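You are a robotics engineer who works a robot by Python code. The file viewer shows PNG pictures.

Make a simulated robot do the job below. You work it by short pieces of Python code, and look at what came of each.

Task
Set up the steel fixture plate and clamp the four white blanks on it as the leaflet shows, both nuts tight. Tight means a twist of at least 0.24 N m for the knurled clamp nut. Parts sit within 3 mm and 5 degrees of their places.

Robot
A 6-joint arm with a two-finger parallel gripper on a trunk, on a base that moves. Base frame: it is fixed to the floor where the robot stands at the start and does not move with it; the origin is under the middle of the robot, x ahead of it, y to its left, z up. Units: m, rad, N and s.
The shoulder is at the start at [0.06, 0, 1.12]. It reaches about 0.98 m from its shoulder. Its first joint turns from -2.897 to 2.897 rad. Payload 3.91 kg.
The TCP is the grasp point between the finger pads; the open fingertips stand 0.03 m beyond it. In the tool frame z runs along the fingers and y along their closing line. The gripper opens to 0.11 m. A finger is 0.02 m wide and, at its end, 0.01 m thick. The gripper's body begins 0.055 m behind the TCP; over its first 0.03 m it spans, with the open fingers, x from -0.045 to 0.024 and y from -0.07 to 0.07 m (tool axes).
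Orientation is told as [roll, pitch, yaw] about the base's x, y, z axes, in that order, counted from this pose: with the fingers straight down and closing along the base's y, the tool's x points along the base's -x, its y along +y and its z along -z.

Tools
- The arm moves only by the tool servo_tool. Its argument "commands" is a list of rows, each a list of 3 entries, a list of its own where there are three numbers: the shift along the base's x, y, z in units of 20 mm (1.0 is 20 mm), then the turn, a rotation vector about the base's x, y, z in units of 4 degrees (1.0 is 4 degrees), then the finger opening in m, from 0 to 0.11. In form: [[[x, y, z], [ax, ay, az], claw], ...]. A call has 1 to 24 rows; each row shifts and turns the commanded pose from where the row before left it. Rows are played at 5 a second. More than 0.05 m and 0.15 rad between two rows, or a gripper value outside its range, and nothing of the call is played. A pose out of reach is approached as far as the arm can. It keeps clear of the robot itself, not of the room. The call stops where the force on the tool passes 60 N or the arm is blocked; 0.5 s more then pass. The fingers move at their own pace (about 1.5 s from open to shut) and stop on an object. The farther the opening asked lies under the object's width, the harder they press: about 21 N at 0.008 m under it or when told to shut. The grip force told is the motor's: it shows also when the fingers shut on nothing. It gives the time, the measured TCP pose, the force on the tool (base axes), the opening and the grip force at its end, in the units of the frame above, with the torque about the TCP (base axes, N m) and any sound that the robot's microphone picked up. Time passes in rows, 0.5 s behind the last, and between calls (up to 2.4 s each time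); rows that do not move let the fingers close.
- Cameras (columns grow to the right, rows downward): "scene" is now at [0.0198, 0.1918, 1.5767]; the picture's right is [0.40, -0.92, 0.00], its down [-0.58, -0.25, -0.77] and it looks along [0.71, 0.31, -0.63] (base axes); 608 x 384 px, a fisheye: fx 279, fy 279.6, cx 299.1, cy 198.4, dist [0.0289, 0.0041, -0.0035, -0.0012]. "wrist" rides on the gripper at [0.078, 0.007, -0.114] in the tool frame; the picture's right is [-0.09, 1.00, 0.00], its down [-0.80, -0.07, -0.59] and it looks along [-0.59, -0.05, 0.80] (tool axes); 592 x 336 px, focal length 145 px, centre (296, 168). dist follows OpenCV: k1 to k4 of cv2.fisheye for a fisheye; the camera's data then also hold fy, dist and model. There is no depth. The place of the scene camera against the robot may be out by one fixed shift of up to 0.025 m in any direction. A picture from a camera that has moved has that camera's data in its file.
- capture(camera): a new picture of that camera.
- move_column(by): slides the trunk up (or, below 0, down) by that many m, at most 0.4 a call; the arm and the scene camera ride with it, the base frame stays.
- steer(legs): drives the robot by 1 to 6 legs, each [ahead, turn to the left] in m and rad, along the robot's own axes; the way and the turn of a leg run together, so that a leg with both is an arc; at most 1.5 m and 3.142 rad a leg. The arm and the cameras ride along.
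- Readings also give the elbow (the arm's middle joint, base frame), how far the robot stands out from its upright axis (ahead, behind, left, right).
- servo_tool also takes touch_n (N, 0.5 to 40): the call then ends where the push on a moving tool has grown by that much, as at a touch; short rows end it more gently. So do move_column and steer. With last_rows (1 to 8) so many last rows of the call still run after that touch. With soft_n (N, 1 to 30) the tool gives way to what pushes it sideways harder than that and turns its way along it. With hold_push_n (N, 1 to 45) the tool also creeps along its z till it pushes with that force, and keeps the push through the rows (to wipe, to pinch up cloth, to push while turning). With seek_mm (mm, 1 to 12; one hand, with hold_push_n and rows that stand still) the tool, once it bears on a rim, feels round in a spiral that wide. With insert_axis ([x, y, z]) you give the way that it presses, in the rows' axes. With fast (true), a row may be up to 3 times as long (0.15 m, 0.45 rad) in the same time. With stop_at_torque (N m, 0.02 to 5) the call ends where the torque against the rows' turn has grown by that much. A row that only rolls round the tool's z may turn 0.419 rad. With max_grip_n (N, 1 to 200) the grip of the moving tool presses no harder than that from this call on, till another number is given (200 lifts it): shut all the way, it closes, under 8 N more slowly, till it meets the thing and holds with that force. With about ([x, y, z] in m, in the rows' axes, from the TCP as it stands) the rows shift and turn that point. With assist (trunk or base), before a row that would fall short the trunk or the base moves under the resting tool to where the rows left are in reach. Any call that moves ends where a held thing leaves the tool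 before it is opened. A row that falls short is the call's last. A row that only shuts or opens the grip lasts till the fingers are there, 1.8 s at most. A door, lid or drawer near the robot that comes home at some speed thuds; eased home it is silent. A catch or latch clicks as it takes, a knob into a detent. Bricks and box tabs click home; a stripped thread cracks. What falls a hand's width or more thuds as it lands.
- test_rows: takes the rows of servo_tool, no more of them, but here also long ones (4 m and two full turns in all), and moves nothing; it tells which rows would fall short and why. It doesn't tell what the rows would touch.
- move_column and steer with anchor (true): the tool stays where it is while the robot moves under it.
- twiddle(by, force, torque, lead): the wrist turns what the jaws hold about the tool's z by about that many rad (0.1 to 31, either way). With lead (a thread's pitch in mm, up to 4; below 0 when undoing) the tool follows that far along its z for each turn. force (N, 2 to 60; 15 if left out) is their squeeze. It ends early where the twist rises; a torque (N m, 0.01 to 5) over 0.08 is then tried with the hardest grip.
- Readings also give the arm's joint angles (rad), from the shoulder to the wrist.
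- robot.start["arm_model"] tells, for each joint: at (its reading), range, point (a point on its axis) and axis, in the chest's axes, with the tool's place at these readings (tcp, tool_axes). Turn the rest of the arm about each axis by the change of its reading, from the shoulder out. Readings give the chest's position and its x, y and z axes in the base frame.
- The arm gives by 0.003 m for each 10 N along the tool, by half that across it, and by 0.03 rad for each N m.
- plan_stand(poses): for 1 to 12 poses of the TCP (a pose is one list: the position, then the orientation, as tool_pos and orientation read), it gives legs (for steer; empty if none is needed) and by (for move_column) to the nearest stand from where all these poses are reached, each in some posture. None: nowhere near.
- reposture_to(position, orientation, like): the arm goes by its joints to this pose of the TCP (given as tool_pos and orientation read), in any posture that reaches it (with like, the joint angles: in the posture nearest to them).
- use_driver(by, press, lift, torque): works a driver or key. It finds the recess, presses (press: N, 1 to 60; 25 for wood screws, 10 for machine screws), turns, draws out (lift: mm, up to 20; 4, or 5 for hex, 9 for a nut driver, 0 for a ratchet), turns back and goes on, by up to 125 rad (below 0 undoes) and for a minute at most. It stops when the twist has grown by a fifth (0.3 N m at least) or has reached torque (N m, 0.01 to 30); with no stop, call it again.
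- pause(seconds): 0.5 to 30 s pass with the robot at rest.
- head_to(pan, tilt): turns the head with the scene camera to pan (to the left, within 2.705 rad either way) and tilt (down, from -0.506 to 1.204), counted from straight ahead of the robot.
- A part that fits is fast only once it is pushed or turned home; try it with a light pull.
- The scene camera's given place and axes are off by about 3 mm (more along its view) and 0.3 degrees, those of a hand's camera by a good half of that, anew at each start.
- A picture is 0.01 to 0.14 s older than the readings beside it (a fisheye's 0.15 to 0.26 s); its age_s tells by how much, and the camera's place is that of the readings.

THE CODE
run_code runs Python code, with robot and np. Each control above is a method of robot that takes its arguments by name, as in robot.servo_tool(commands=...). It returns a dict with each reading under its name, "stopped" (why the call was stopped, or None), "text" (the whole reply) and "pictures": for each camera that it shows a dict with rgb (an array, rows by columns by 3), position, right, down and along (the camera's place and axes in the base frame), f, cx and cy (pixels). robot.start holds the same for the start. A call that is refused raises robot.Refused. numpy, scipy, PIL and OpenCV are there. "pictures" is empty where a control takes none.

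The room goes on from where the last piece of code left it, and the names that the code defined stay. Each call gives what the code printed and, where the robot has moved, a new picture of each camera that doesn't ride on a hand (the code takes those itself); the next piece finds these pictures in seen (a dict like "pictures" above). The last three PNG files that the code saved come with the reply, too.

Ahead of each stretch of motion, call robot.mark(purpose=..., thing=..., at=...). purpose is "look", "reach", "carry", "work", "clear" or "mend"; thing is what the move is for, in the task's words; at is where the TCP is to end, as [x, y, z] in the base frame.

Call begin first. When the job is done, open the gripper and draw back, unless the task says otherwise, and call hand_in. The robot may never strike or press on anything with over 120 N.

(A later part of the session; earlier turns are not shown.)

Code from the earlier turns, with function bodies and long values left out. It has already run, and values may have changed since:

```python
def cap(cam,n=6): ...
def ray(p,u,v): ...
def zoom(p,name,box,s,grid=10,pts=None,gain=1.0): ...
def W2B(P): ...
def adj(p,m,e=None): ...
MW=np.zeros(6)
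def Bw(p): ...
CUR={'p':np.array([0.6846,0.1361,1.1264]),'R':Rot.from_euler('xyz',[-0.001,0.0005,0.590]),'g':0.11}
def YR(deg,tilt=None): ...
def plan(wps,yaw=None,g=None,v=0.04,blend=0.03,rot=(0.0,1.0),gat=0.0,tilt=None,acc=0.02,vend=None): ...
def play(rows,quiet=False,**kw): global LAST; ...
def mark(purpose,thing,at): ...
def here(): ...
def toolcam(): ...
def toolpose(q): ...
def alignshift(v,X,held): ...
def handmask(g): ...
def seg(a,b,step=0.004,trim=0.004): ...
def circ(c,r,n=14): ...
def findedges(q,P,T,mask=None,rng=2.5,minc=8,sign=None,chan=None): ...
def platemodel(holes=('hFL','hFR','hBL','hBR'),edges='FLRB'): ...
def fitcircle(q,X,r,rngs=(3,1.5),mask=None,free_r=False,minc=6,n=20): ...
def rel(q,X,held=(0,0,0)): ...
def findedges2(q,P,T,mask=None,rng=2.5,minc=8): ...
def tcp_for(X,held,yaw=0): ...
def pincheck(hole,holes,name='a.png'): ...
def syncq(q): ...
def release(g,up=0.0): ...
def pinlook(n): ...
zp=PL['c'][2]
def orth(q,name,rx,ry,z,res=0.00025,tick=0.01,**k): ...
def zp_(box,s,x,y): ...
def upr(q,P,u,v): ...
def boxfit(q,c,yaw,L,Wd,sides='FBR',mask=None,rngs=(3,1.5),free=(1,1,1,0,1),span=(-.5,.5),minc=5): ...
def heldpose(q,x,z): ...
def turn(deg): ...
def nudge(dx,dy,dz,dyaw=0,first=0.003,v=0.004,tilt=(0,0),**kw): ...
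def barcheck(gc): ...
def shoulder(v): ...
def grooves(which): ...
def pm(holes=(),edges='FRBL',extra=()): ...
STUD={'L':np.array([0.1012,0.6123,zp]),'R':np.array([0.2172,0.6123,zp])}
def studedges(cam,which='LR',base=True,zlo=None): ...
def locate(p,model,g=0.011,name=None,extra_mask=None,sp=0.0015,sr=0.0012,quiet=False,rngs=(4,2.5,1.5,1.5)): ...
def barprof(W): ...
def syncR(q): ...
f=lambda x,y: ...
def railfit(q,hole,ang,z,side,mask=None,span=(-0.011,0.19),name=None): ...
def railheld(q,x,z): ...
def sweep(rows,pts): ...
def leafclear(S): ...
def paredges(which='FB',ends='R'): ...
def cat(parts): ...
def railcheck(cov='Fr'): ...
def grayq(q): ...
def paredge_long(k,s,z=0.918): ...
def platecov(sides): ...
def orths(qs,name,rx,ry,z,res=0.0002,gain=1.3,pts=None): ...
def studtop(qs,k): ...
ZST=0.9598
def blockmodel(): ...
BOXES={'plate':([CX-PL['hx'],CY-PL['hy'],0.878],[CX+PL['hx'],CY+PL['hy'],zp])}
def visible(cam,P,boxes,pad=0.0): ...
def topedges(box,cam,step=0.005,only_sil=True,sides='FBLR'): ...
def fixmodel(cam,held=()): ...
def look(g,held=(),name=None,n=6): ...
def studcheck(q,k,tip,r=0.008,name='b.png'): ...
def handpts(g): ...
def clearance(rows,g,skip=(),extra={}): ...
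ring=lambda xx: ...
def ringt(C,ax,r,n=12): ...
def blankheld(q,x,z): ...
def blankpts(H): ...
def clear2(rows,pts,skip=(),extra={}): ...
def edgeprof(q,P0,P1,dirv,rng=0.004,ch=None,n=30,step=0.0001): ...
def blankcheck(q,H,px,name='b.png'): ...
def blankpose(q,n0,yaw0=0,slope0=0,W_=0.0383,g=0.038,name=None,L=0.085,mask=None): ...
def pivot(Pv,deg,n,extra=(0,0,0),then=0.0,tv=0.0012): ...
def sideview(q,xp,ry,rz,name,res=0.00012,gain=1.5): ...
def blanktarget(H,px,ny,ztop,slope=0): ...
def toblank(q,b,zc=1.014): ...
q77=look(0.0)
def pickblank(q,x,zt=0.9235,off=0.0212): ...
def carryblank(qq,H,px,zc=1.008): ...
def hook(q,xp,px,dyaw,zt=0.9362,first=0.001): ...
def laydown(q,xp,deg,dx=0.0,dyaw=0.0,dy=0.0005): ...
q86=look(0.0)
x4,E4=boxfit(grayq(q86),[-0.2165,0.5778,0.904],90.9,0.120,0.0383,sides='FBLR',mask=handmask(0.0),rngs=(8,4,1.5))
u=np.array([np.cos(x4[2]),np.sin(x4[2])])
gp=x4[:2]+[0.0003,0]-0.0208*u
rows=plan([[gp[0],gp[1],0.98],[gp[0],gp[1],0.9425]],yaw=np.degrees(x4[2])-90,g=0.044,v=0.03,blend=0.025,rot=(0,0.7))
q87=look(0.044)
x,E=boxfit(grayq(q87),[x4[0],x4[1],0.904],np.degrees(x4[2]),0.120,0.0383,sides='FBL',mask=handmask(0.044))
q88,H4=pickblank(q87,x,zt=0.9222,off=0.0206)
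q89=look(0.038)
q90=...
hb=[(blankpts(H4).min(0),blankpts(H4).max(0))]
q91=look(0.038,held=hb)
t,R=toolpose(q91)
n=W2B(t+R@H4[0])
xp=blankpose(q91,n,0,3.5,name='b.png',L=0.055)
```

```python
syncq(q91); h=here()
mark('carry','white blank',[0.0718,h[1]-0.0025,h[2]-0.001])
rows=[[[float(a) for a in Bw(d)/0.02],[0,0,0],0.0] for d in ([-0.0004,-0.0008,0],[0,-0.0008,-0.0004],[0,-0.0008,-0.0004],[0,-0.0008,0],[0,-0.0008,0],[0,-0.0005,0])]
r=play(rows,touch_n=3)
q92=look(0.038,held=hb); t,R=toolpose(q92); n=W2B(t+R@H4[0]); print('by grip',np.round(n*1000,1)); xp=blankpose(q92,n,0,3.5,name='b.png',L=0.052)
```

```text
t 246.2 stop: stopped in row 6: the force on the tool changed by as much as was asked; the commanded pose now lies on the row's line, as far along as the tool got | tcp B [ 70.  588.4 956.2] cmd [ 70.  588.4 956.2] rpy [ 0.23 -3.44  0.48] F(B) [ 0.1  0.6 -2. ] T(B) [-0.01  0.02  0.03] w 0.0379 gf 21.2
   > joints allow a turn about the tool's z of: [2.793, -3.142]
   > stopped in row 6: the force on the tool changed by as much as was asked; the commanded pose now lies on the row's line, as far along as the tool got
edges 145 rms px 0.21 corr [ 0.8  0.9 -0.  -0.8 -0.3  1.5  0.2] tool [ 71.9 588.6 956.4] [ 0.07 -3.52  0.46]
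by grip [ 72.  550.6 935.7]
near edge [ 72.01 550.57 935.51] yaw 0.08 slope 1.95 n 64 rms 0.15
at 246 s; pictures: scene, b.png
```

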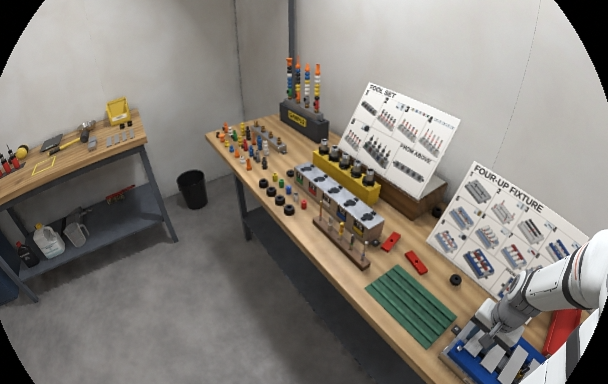

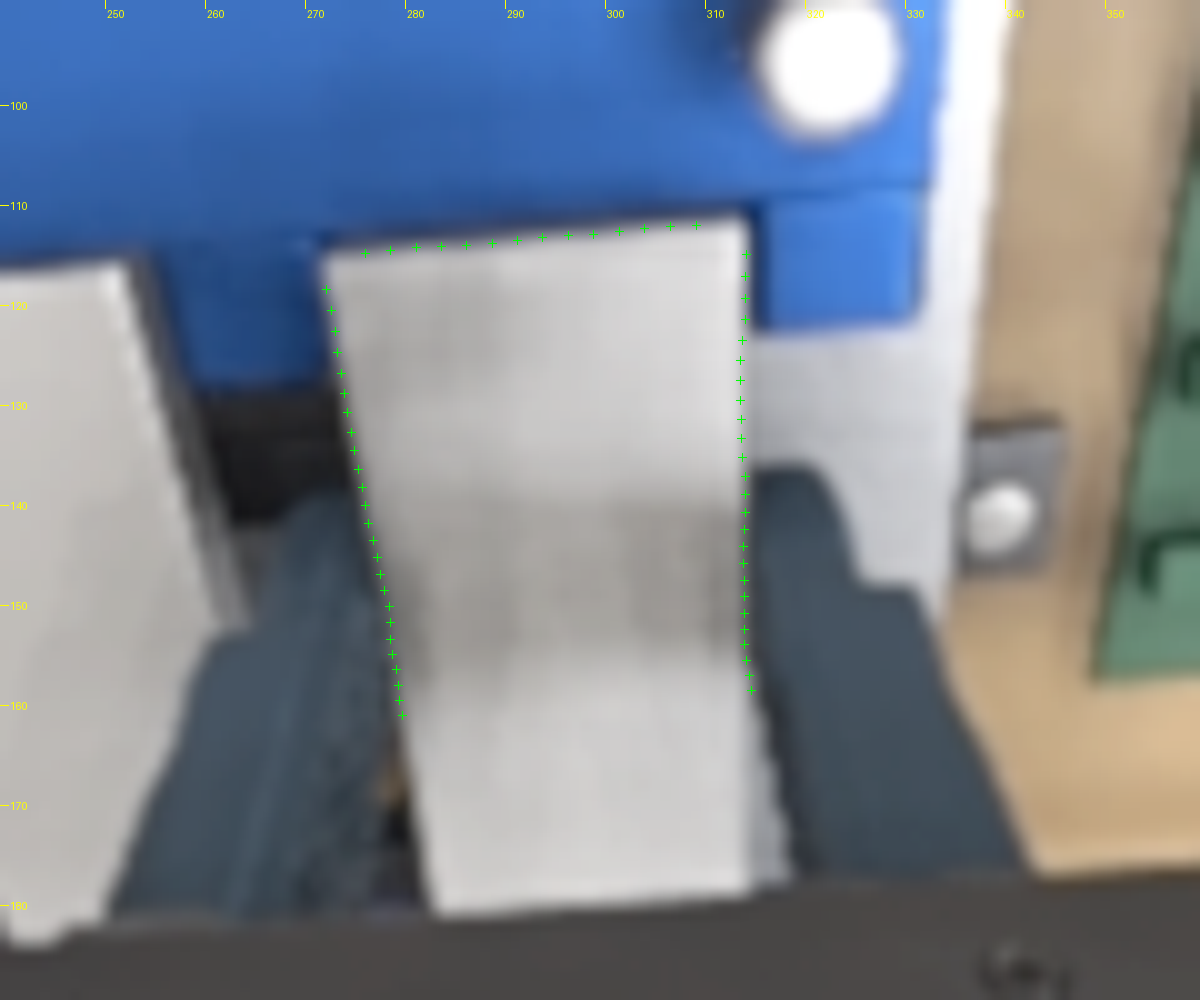

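```python
r=laydown(q92,xp,3.2,dx=0.0,dyaw=0.0,dy=0.0006)
q93=look(0.038,held=hb); t,R=toolpose(q93); n=W2B(t+R@H4[0]); print('by grip',np.round(n*1000,1)); xp=blankpose(q93,n,0,0.5,name='b.png',L=0.052)
S93=cap('scene',6); zoom(S93,'a.png',(440,280,580,384),8,10,gain=1.2)
```

```text
t 248.3 stop: stopped in row 7: the force on the tool changed by as much as was asked; the commanded pose now lies on the row's line, as far along as the tool got | tcp B [ 70.3 591.8 952. ] cmd [ 70.3 591.8 952. ] rpy [-0.06 -0.57  0.6 ] F(B) [ 0.  -0.5  0.3] T(B) [-0.07 -0.02 -0.05] w 0.0379 gf 21.0
   > joints allow a turn about the tool's z of: [2.793, -3.142]
   > stopped in row 7: the force on the tool changed by as much as was asked; the commanded pose now lies on the row's line, as far along as the tool got
edges 149 rms px 0.21 corr [-0.1  1.4 -0.  -0.6 -0.2  0.3  0.2] tool [ 71.  590.8 952.1] [-0.1  -0.62  0.5 ]
by grip [ 71.2 551.8 933.4]
near edge [ 71.22 551.9  932.93] yaw 0.11 slope -0.61 n 64 rms 0.18
at 248 s; pictures: scene, b.png, a.png
```

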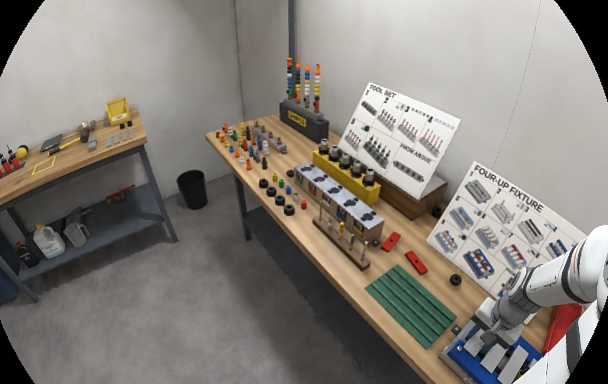

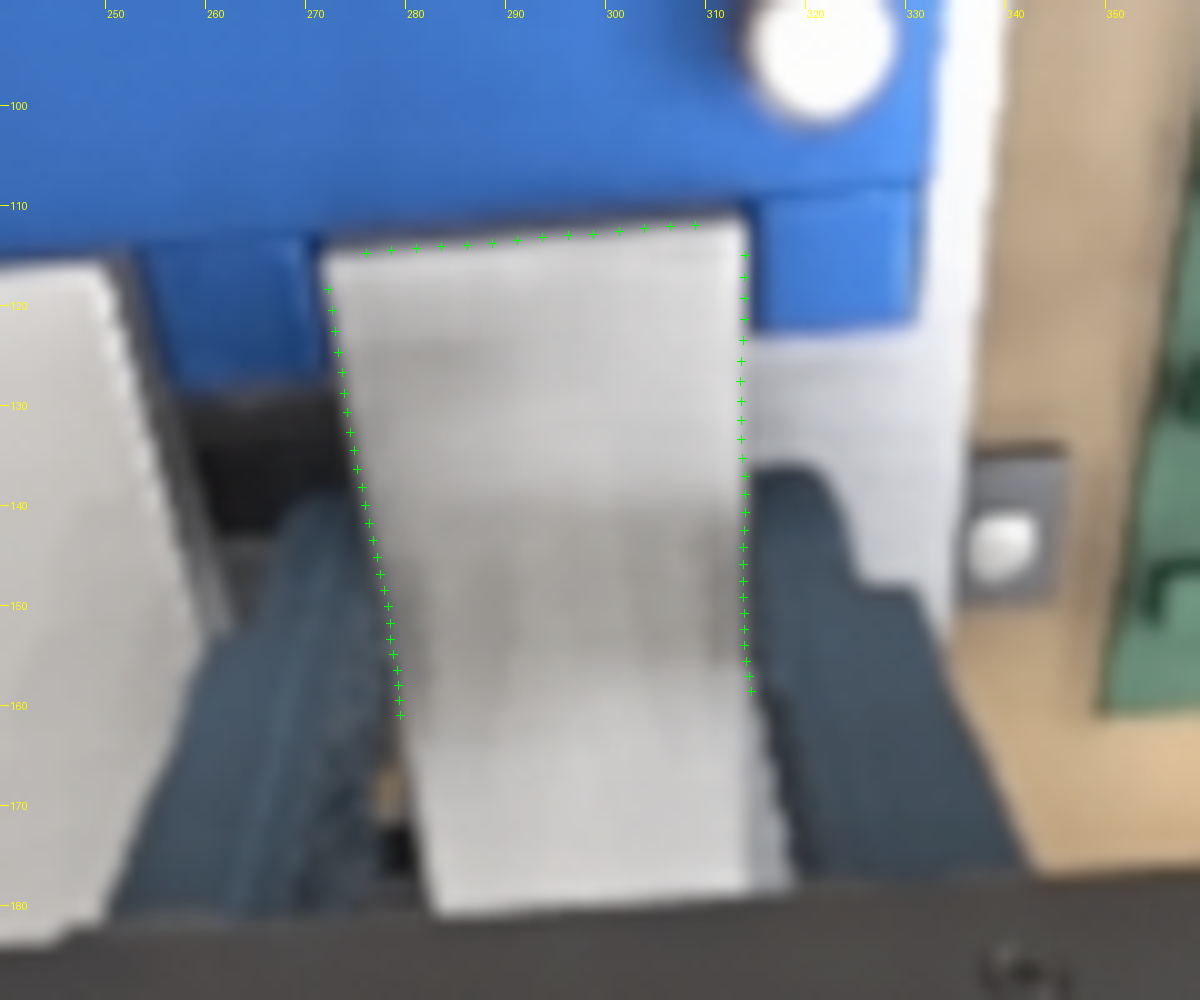

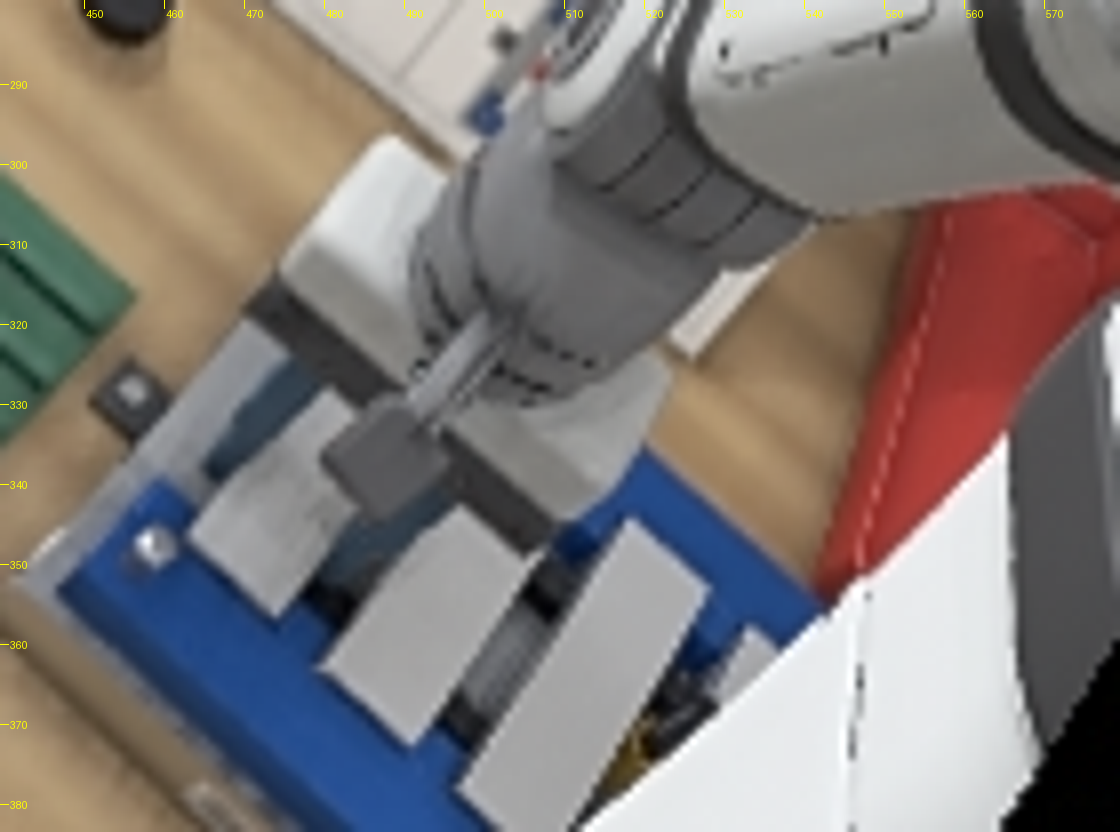

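```python
BOXES['blank1']=([0.0527,0.5515,0.920],[0.0907,0.6717,0.9327])
xs2,E=boxfit(grayq(q77),[-0.3165,0.6947,0.890],104,0.085,0.027,sides='FBLR',mask=handmask(0.0),rngs=(4,2,1.2),free=(1,1,1,1,1))
syncq(q93); syncR(q93); h=here()
mark('clear','white blank',[h[0],h[1],1.0]); release(0.044)
gp=[-0.209,0.695]
rows=plan([[h[0],h[1],1.015],[gp[0],gp[1],0.995],[gp[0],gp[1],0.930]],yaw=76,g=0.044,v=0.04,blend=0.035,rot=(0.12,0.9))
c=clearance(rows,0.044); print(len(rows)); assert c>0.0015
print(robot.test_rows(commands=rows)['text'])
mark('reach','red strap',[gp[0],gp[1],0.910]); play(rows)
W94=cap('wrist',6); q94=adj(W94,MW)
zoom(q94,'a.png',(0,0,592,336),2,50)
orth(q94,'b.png',(-0.36,-0.14),(0.63,0.76),0.890,res=0.0002,gain=1.2)
```

```text
box [-311.23  688.88] yaw 102.12 L,W [85.3 35. ] n 47 rms 0.19
{'blank1': 2.3, 'sleeveL': 2.9, 'parF': 5.9, 'studL': 6.7, 'blank2': 7.3} lowest 901.0 leaflet 71
14
every row is in reach
t 252.2 stop: None | tcp B [-210.   693.6  928.6] cmd [-209.  695.  930.] rpy [1.700e-01 6.000e-02 7.617e+01] F(B) [-0.4 -0.8  0.5] T(B) [-0.01  0.01  0.01] w 0.0438 gf 0.1
   > joints allow a turn about the tool's z of: [3.665, -2.269]
at 252 s; pictures: scene, a.png, b.png
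```

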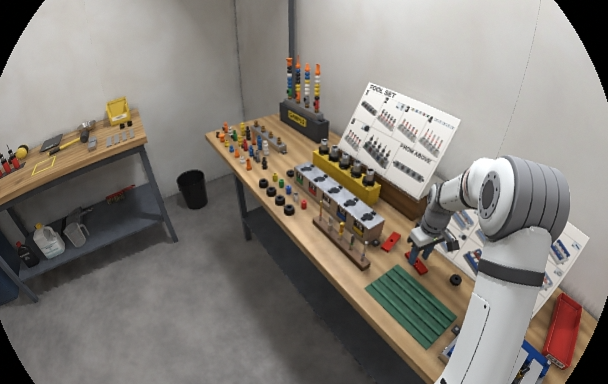

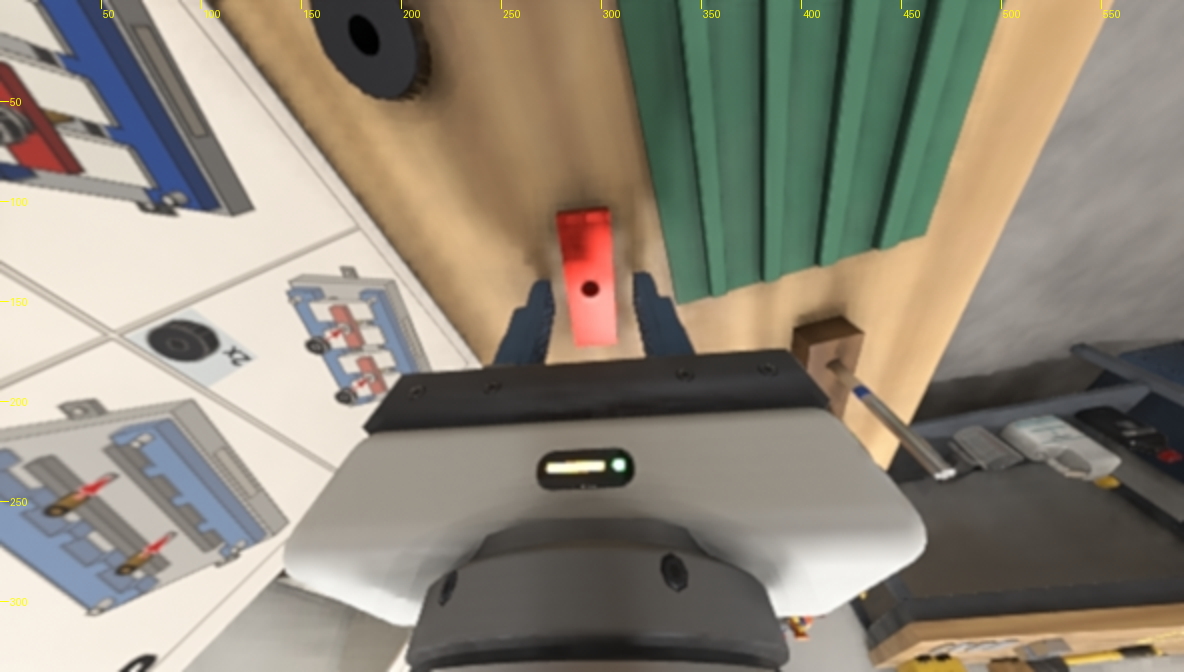

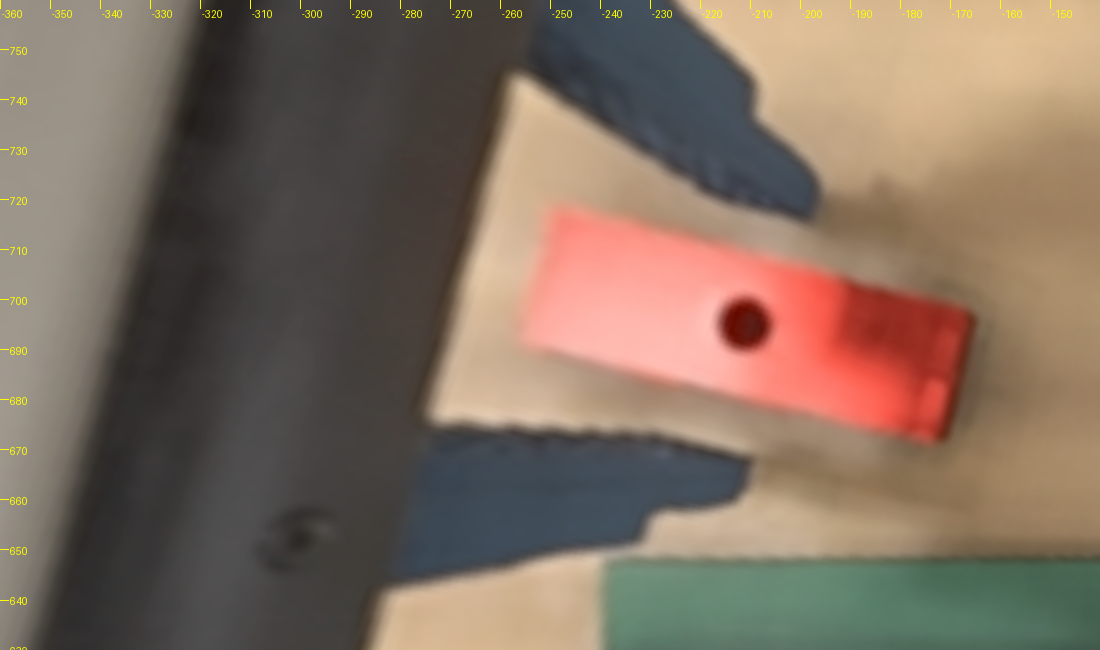

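```python
def redq(q):
    p=dict(q); a=q['rgb'].astype(float); g=np.clip(128+ (a[...,0]-a[...,1])*1.0-30,0,255).astype(np.uint8); p['rgb']=np.dstack([g]*3); return p
def chq(q,c):
    p=dict(q); p['rgb']=np.dstack([q['rgb'][...,c]]*3); return p
Xh,rh,E=fitcircle(chq(q94,0),Bw([-0.211,0.6953,0.890]),0.005,free_r=True); print('hole',np.round(W2B(Xh)*1000,2),rh*2000)
xs,E2=boxfit(redq(q94),[-0.211,0.6953,0.890],-14,0.084,0.028,sides='FB',rngs=(2.5,1.5))
print(np.round(W2B(toolpose(q94)[0])*1000,1))
zoom(q94,'a.png',(260,90,330,185),11,10,pts=np.r_[E,E2])
zoom(q94,'b.png',(0,0,230,210),5,10,gain=1.5)
```

```text
hole [-211.16  695.17  890.  ] 10.142389748053622
box [-211.08  694.97] yaw -13.81 L,W [84.  28.7] n 56 rms 0.37
[-209.4  693.   929.3]
at 252 s; pictures: a.png, b.png
```

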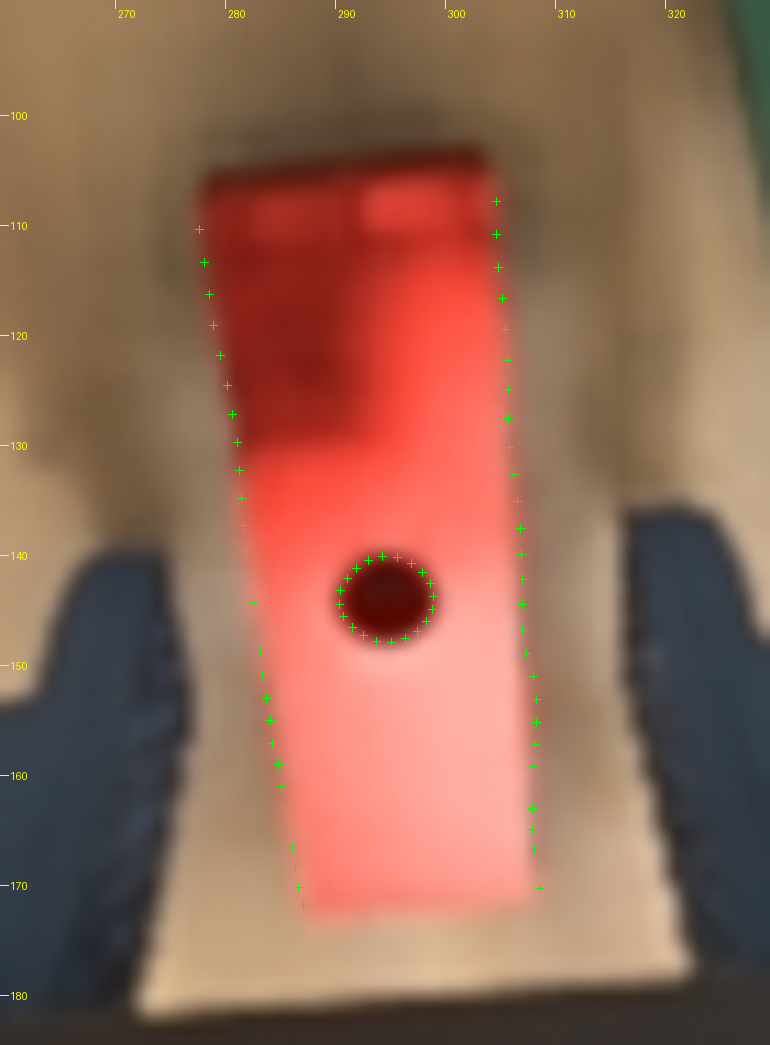

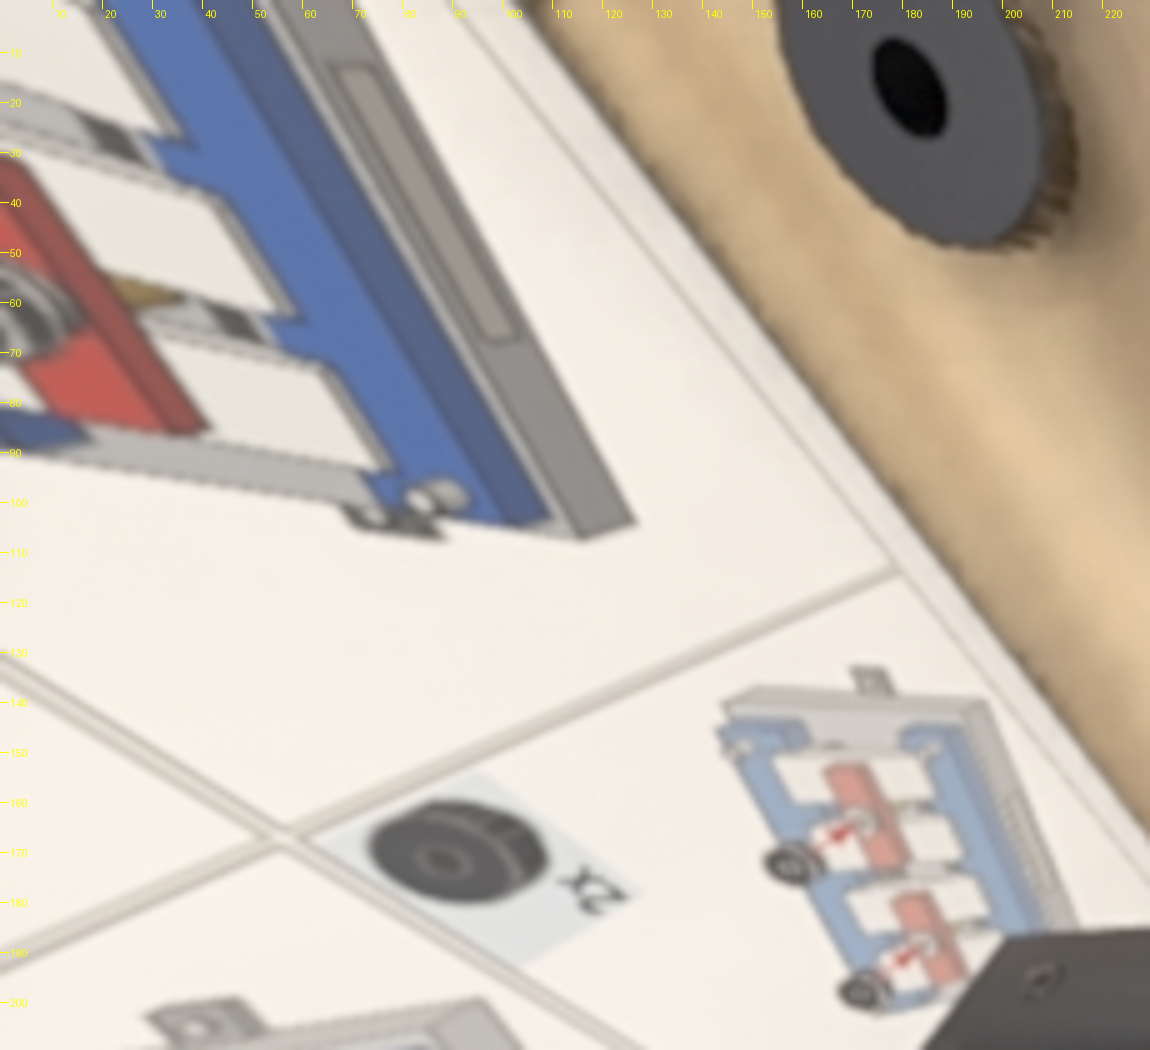

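```python
def pickflat(q,X,yaw,zt,g0,g1,first=0.004,v=0.0045,tn=3):
    syncq(q); syncR(q); h=here()
    rv=np.degrees(W2B((YR(yaw)*CUR['R'].inv()).as_rotvec()))
    r=nudge(X[0]-h[0],X[1]-h[1],zt-h[2],dyaw=rv[2],tilt=rv[:2],first=first,v=v,touch_n=tn)
    assert W2B(r['tool_pos'])[2]<zt+0.0035
    r=play([[[0,0,0],[0,0,0],0.0]]*2); assert g0<r['gripper_width']<g1
    return r
r=pickflat(q94,W2B(Xh),76.2,0.9098,0.022,0.032)
W95=cap('wrist',6); q95=adj(W95,MW); t,R=toolpose(q95); print(np.round(W2B(t)*1000,1))
zoom(q95,'a.png',(250,90,340,185),11,10)
```

```text
t 253.6 stop: None | tcp B [-211.5  695.8  910.8] cmd [-211.2  695.2  909.8] rpy [1.700e-01 6.000e-02 7.617e+01] F(B) [-0.1 -1.3  2.3] T(B) [ 0.05  0.02 -0.03] w 0.0432 gf 0.1
   > joints allow a turn about the tool's z of: [3.665, -2.269]
t 254.6 stop: None | tcp B [-211.5  696.2  910.7] cmd [-211.2  695.2  909.8] rpy [ 0.11  0.   76.17] F(B) [-0.2 -0.3 -0.1] T(B) [-0.01 -0.04 -0.03] w 0.0278 gf 20.8
   > mean force: [0.04, -0.18, 0.72]
   > joints allow a turn about the tool's z of: [3.665, -2.269]
[-209.5  695.4  910.9]
at 255 s; pictures: scene, a.png
```

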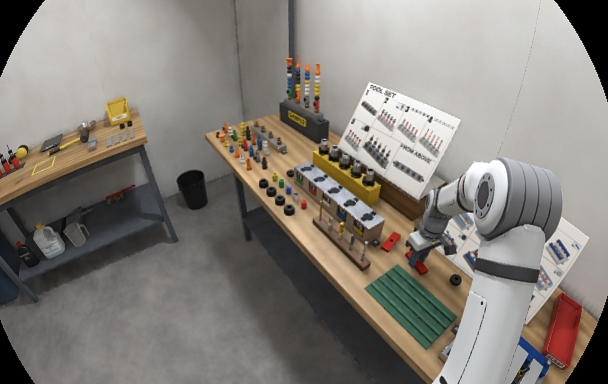

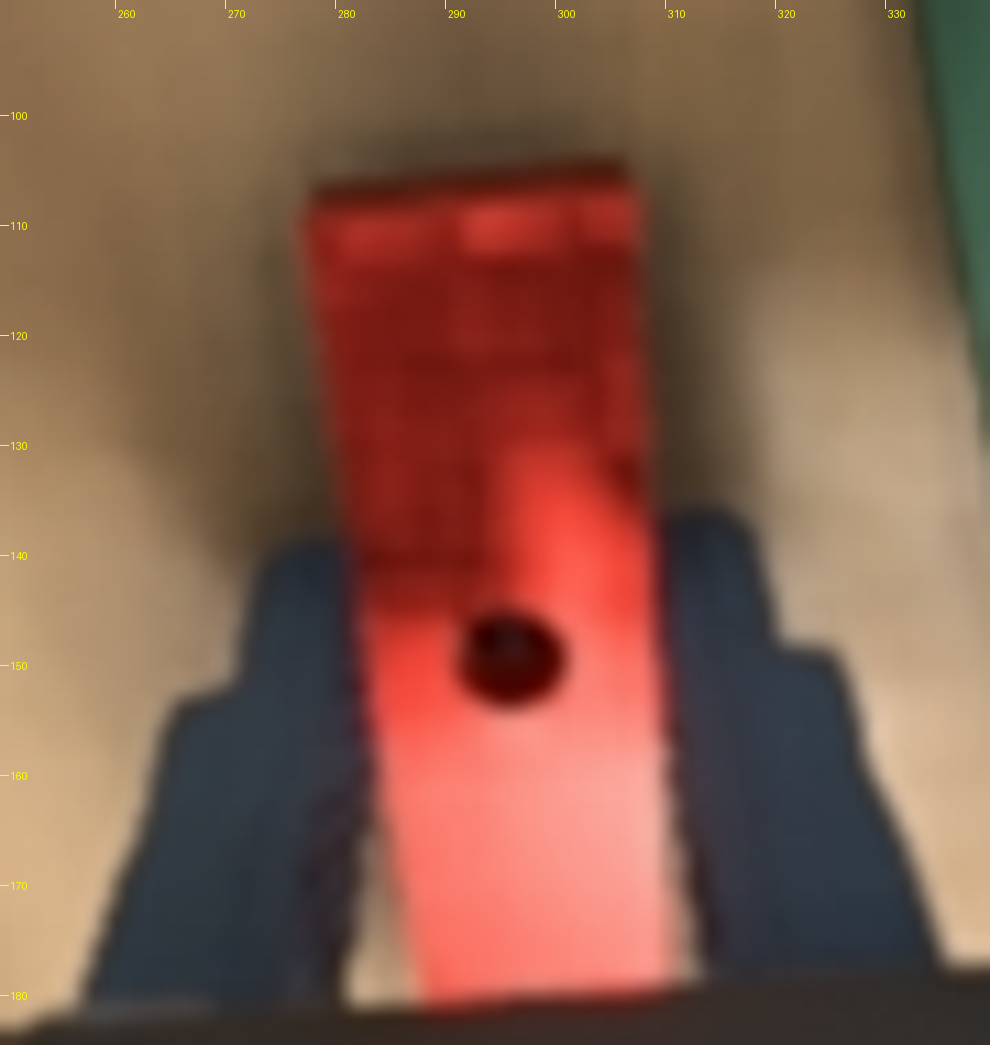

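```python
def strapheld(q,zt=0.0198):
    t,R=toolpose(q); X0=t+R@np.array([0,0,zt]); z=X0[2]
    X,r,E=fitcircle(chq(q,0),X0,0.005,rngs=(4,2.5,1.5),free_r=True); yaw=np.degrees(np.arctan2(*W2B(R[:,0])[[1,0]]))
    xs,E2=boxfit(redq(q),W2B(X),yaw,0.084,0.028,sides='FB',rngs=(2.5,1.5))
    hole=R.T@(X-t); print('hole in tool',np.round(hole*1000,2),'dia',round(r*2000,2),'yaw vs tool',round(np.degrees(xs[2])-yaw,2))
    return hole,np.r_[E,E2]
hole1,E=strapheld(q95)
def strappts(hole): return np.array([hole+[a,b,c] for a in np.linspace(-0.043,0.043,18) for b in (-0.014,0,0.014) for c in (0,0.012)])
def carrystrap(q,hole,k,zc=1.008,extra={}):
    tip=hole+[0,0,0.012]; T=tcp_for(Bw(STUD[k]+[0,0,ZST-zp+0.004]),tip,90); syncq(q); syncR(q); h=here()
    rows=plan([[h[0],h[1],0.975],[T[0]-0.20,T[1]+0.03,zc+0.004],[T[0],T[1],zc+0.012],T],yaw=90,v=0.03,blend=0.04,acc=0.010,rot=(0.12,0.8))
    c=min(clearance(rows,0.028,extra=extra),clear2(rows,strappts(hole),extra=extra)); print(len(rows),np.round(T*1000,1)); assert c>0.002
    mark('carry','red strap',[T[0],T[1],0.9645]); r=play(rows); assert not r['stopped']
    qq=look(0.028,held=[(strappts(hole).min(0),strappts(hole).max(0))],name='a.png'); h2,E=strapheld(qq)
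    print('shift needed',np.round(rel(qq,Bw(STUD[k]+[0,0,ZST-zp]),h2+[0,0,0.012])*1000,2))
    zoom(qq,'b.png',(240,60,350,185),9,10,pts=E); return qq,h2
q96,hole1=carrystrap(q95,hole1,'R')
```

```text
box [-208.51  695.02] yaw -13.88 L,W [84.  28.5] n 56 rms 0.52
hole in tool [ 1.07 -0.02 19.8 ] dia 10.31 yaw vs tool 0.1
{'studR': 12.1, 'studL': 26.2, 'blank3': 33.9, 'blank4': 33.9, 'sleeveR': 36.4} lowest 883.5 leaflet 69
held {'studR': 4.0, 'studL': 22.2, 'blank4': 31.1, 'blank3': 31.1, 'sleeveR': 33.1}
20 [216.1 612.2 995.6]
t 259.0 stop: None | tcp B [214.4 612.2 995.2] cmd [216.1 612.2 995.6] rpy [0.000e+00 6.000e-02 8.987e+01] F(B) [ 0.5 -0.1 -1.2] T(B) [-0.    0.04  0.  ] w 0.0278 gf 20.8
   > joints allow a turn about the tool's z of: [4.712, -1.222]
edges 99 rms px 0.13 corr [ 0.2 -0.2 -0.7 -0.1 -0.1  1.  -0. ] tool [216.  613.3 994.8] [-1.000e-02  3.000e-02  8.984e+01]
box [217.69 613.39] yaw -0.43 L,W [84.  28.1] n 56 rms 0.74
hole in tool [ 1.69 -0.07 19.8 ] dia 11.38 yaw vs tool -0.27
shift needed [-0.5  -1.21 -3.16]
at 259 s; pictures: scene, a.png, b.png
```

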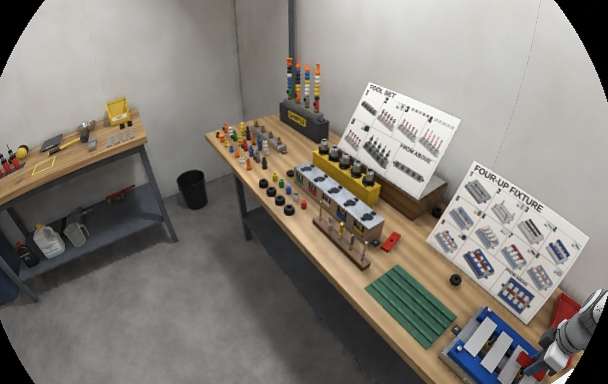

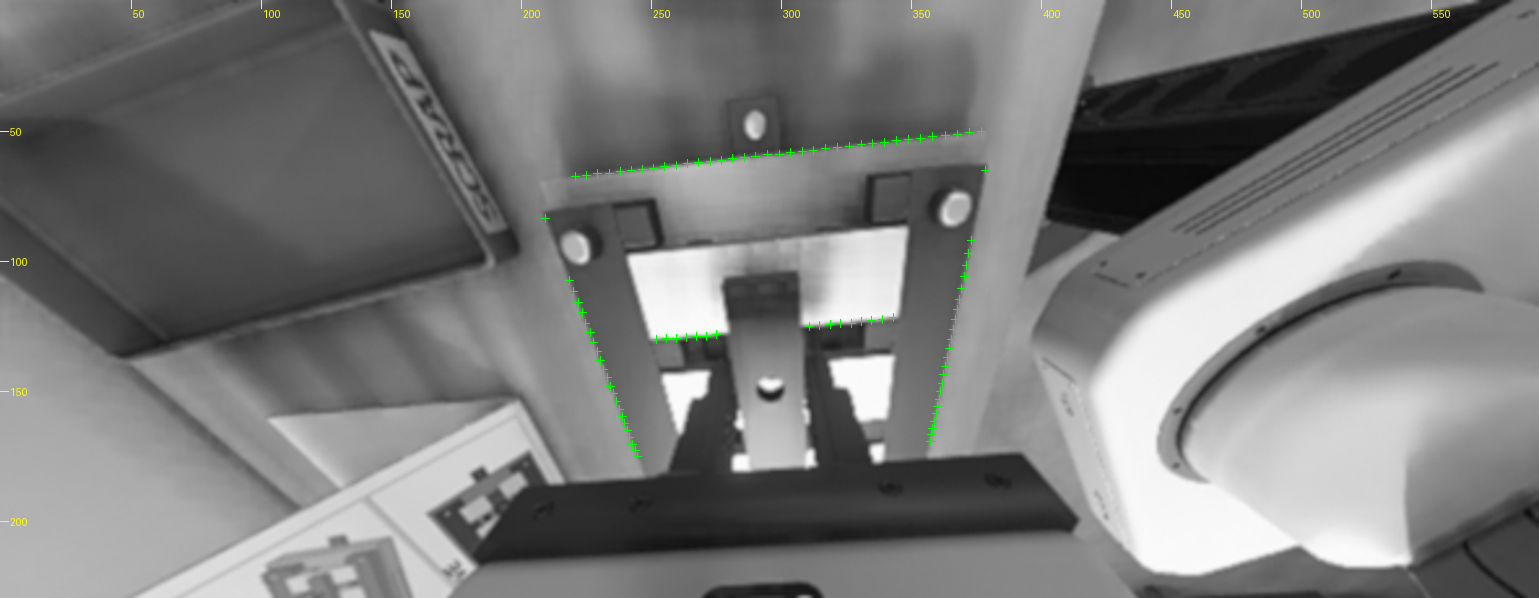

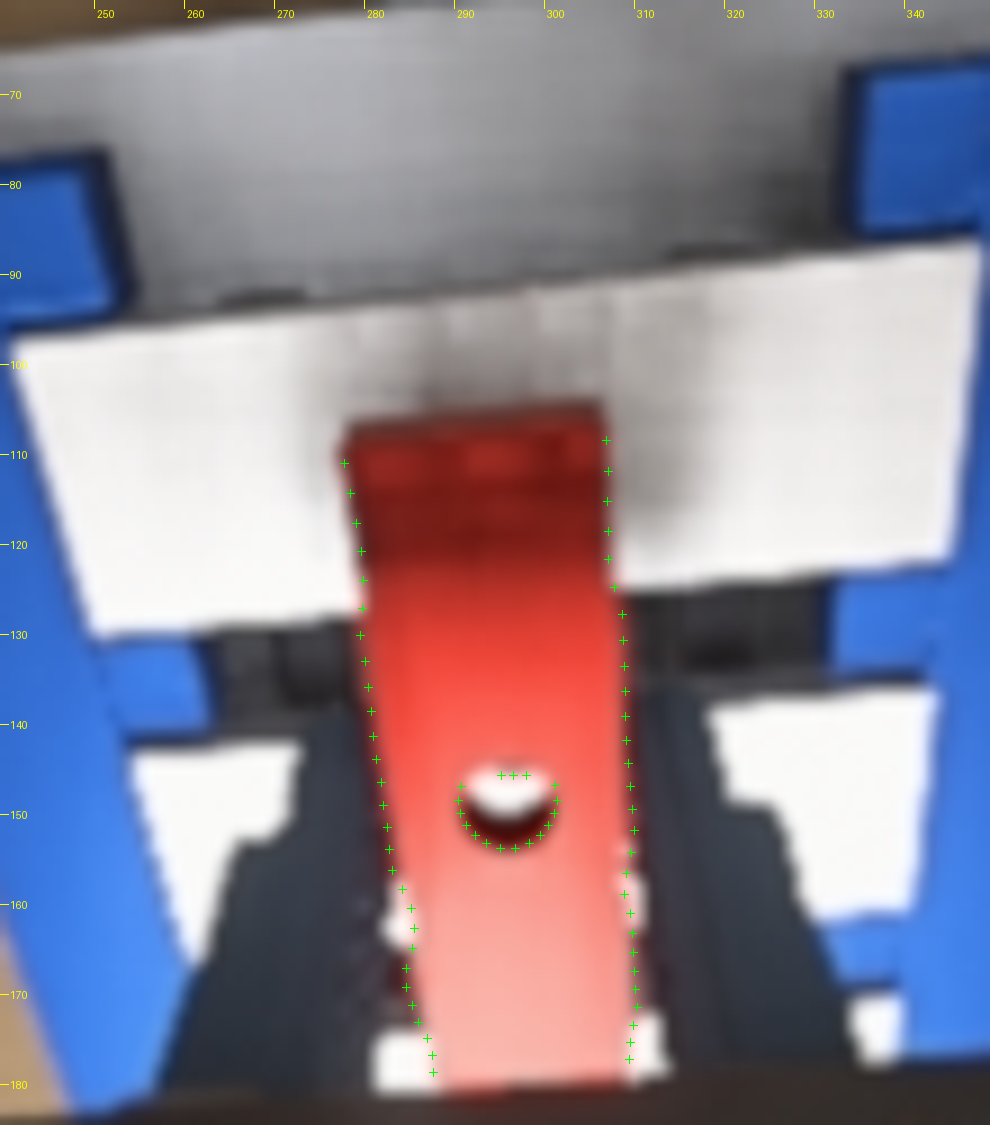

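```python
def toolxy(u,v,zt):
    tc=toolcam(); d=ray(tc,u,v); o=np.array(tc['position']); return o+d*(zt-o[2])/d[2]
a=q96['rgb'].astype(float); b=q95['rgb'].astype(float)
for v in range(142,158): print(v,np.round(a[v,295:297].mean(0)),np.round(b[v,295:297].mean(0)))
for v in (145.0,149.6,150.0,153.8):
    print(v,[np.round(toolxy(295.6,v,z)[0]*1000,2) for z in (0.0198,0.0218,0.0318)])
for v in range(102,112): print(v,np.round(a[v,285:300].mean(0)),np.round(b[v,285:300].mean(0)))
for v in (105.3,107.5):
    print(v,[np.round(toolxy(292,v,z)[0]*1000,2) for z in (0.0198,0.0218,0.0318)])
```

```text
142 [250. 106.  94.] [173.  42.  32.]
143 [246. 113. 102.] [176.  46.  36.]
144 [225. 117. 108.] [165.  47.  38.]
145 [222. 151. 146.] [126.  34.  28.]
146 [249. 218. 216.] [78. 18. 14.]
147 [252. 246. 244.] [54. 14. 12.]
148 [250. 248. 246.] [52. 16. 15.]
149 [222. 216. 216.] [60. 16. 14.]
150 [146. 130. 128.] [64. 10.  6.]
151 [76. 42. 41.] [68.  6.  2.]
152 [69. 15. 13.] [74.  4.  0.]
153 [98. 28. 23.] [99. 18. 12.]
154 [168.  87.  80.] [170.  77.  68.]
155 [232. 144. 134.] [236. 131. 120.]
156 [250. 158. 148.] [250. 142. 128.]
157 [250. 158. 148.] [252. 140. 126.]
145.0 [np.float64(6.6), np.float64(5.57), np.float64(0.38)]
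149.6 [np.float64(1.16), np.float64(0.05), np.float64(-5.54)]
150.0 [np.float64(0.68), np.float64(-0.44), np.float64(-6.06)]
153.8 [np.float64(-4.01), np.float64(-5.2), np.float64(-11.17)]
102 [131. 123. 121.] [85. 67. 48.]
103 [124. 113. 111.] [83. 64. 47.]
104 [119. 102.  99.] [82. 59. 43.]
105 [108.  79.  75.] [77. 45. 30.]
106 [102.  57.  52.] [81. 32. 19.]
107 [108.  46.  40.] [101.  30.  18.]
108 [118.  39.  32.] [135.  39.  27.]
109 [127.  35.  28.] [161.  46.  36.]
110 [135.  35.  28.] [169.  46.  35.]
111 [137.  36.  28.] [164.  43.  33.]
105.3 [np.float64(45.8), np.float64(45.34), np.float64(43.03)]
107.5 [np.float64(43.96), np.float64(43.47), np.float64(41.03)]
at 259 s; pictures: none, as the robot has not moved
```

```python
syncq(q96); syncR(q96); h=here()
d=rel(q96,Bw(STUD['R']+[0,0,ZST-zp]),[0.0004,0,0.0318]); print(np.round(d*1000,2))
r=nudge(d[0],d[1]+0.0002,0.962-h[2],dyaw=0.15,first=0.001,v=0.004,touch_n=6)
q97=look(0.028,held=[(strappts(hole1).min(0),strappts(hole1).max(0))]); zoom(q97,'b.png',(240,60,350,185),9,10)
```

```text
[ 0.8  -1.14 -3.16]
t 261.2 stop: stopped in row 9: the force on the tool changed by as much as was asked; the commanded pose now lies on the row's line, as far along as the tool got | tcp B [214.5 612.2 970.5] cmd [214.5 612.2 970.5] rpy [0.000e+00 6.000e-02 8.987e+01] F(B) [-1.4 -0.5  1.7] T(B) [ 0.02 -0.04  0.03] w 0.0278 gf 20.8
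   > joints allow a turn about the tool's z of: [4.712, -1.222]
   > stopped in row 9: the force on the tool changed by as much as was asked; the commanded pose now lies on the row's line, as far along as the tool got
edges 97 rms px 0.11 corr [ 1.  -1.   0.1 -0.2 -0.2  0.4 -0.1] tool [216.8 611.6 970.6] [-6.000e-02  6.000e-02  8.989e+01]
at 261 s; pictures: scene, b.png
```

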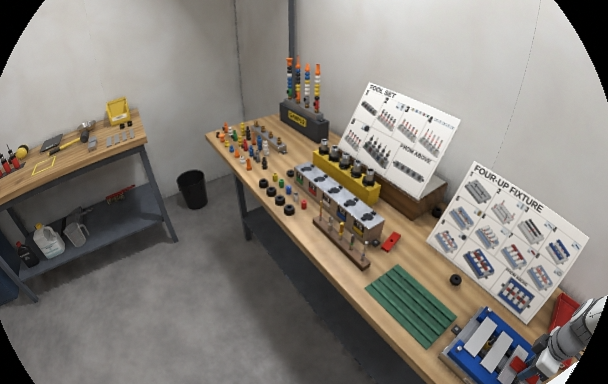

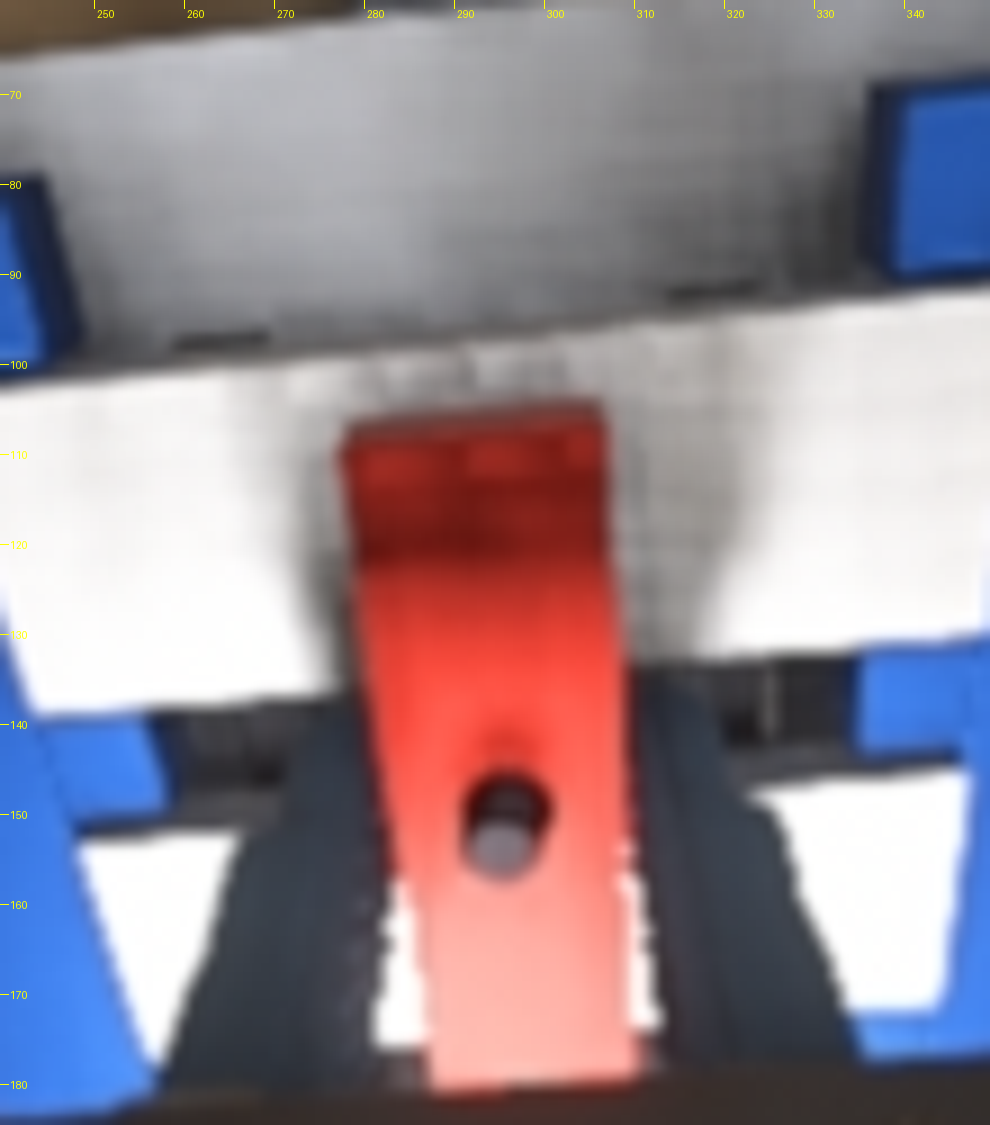

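```python
t,R=toolpose(q97)
Xs,rs,E=fitcircle(chq(q97,2),t+R@np.array([0,0,t[2]-ZST]),0.004,rngs=(2,1.2),free_r=True); print('stud top in tool',np.round(R.T@(Xs-t)*1000,2),rs*2000,'bench',np.round(W2B(Xs)*1000,1))
zoom(q97,'b.png',(280,135,312,165),30,5,pts=E,gain=1.5)
S97=cap('scene',8); zoom(S97,'a.png',(490,330,570,384),14,10,gain=1.3)
print(robot.pause(seconds=0.5)['text'])
```

```text
stud top in tool [ 0.55 -0.68 10.76] 7.7959655878750285 bench [217.3 612.3 959.8]
t: 261.7
tool_pos: [0.6325, 0.1438, 0.9705]
orientation: [0.0, 0.001, 2.129]
force: [0.2, 0.4, 0.6]
mean force: [-0.48, 0.11, 0.91]
wrist_torque: [0.0, -0.03, -0.03]
gripper_width: 0.0278
grip_force: 21.2
joint angles: [0.794, 0.157, 0.0, 2.306, -0.002, 0.679, -1.799]
elbow: [0.3837, 0.0595, 1.4391]
trunk travel left (down, up): [-0.475, 0.135]
robot x, y, heading: [0.265, -0.0241, 1.125]
stands out: [0.374, 0.26, 0.273, 0.346]
chest position: [0.2638, -0.0272, 1.0504]
chest axes: [[0.4324, 0.9017, 0.0], [-0.9017, 0.4324, 0.0], [0.0, 0.0, 1.0]]
head pan, tilt: [0.41, 0.684]
at 262 s; pictures: scene, b.png, a.png
```

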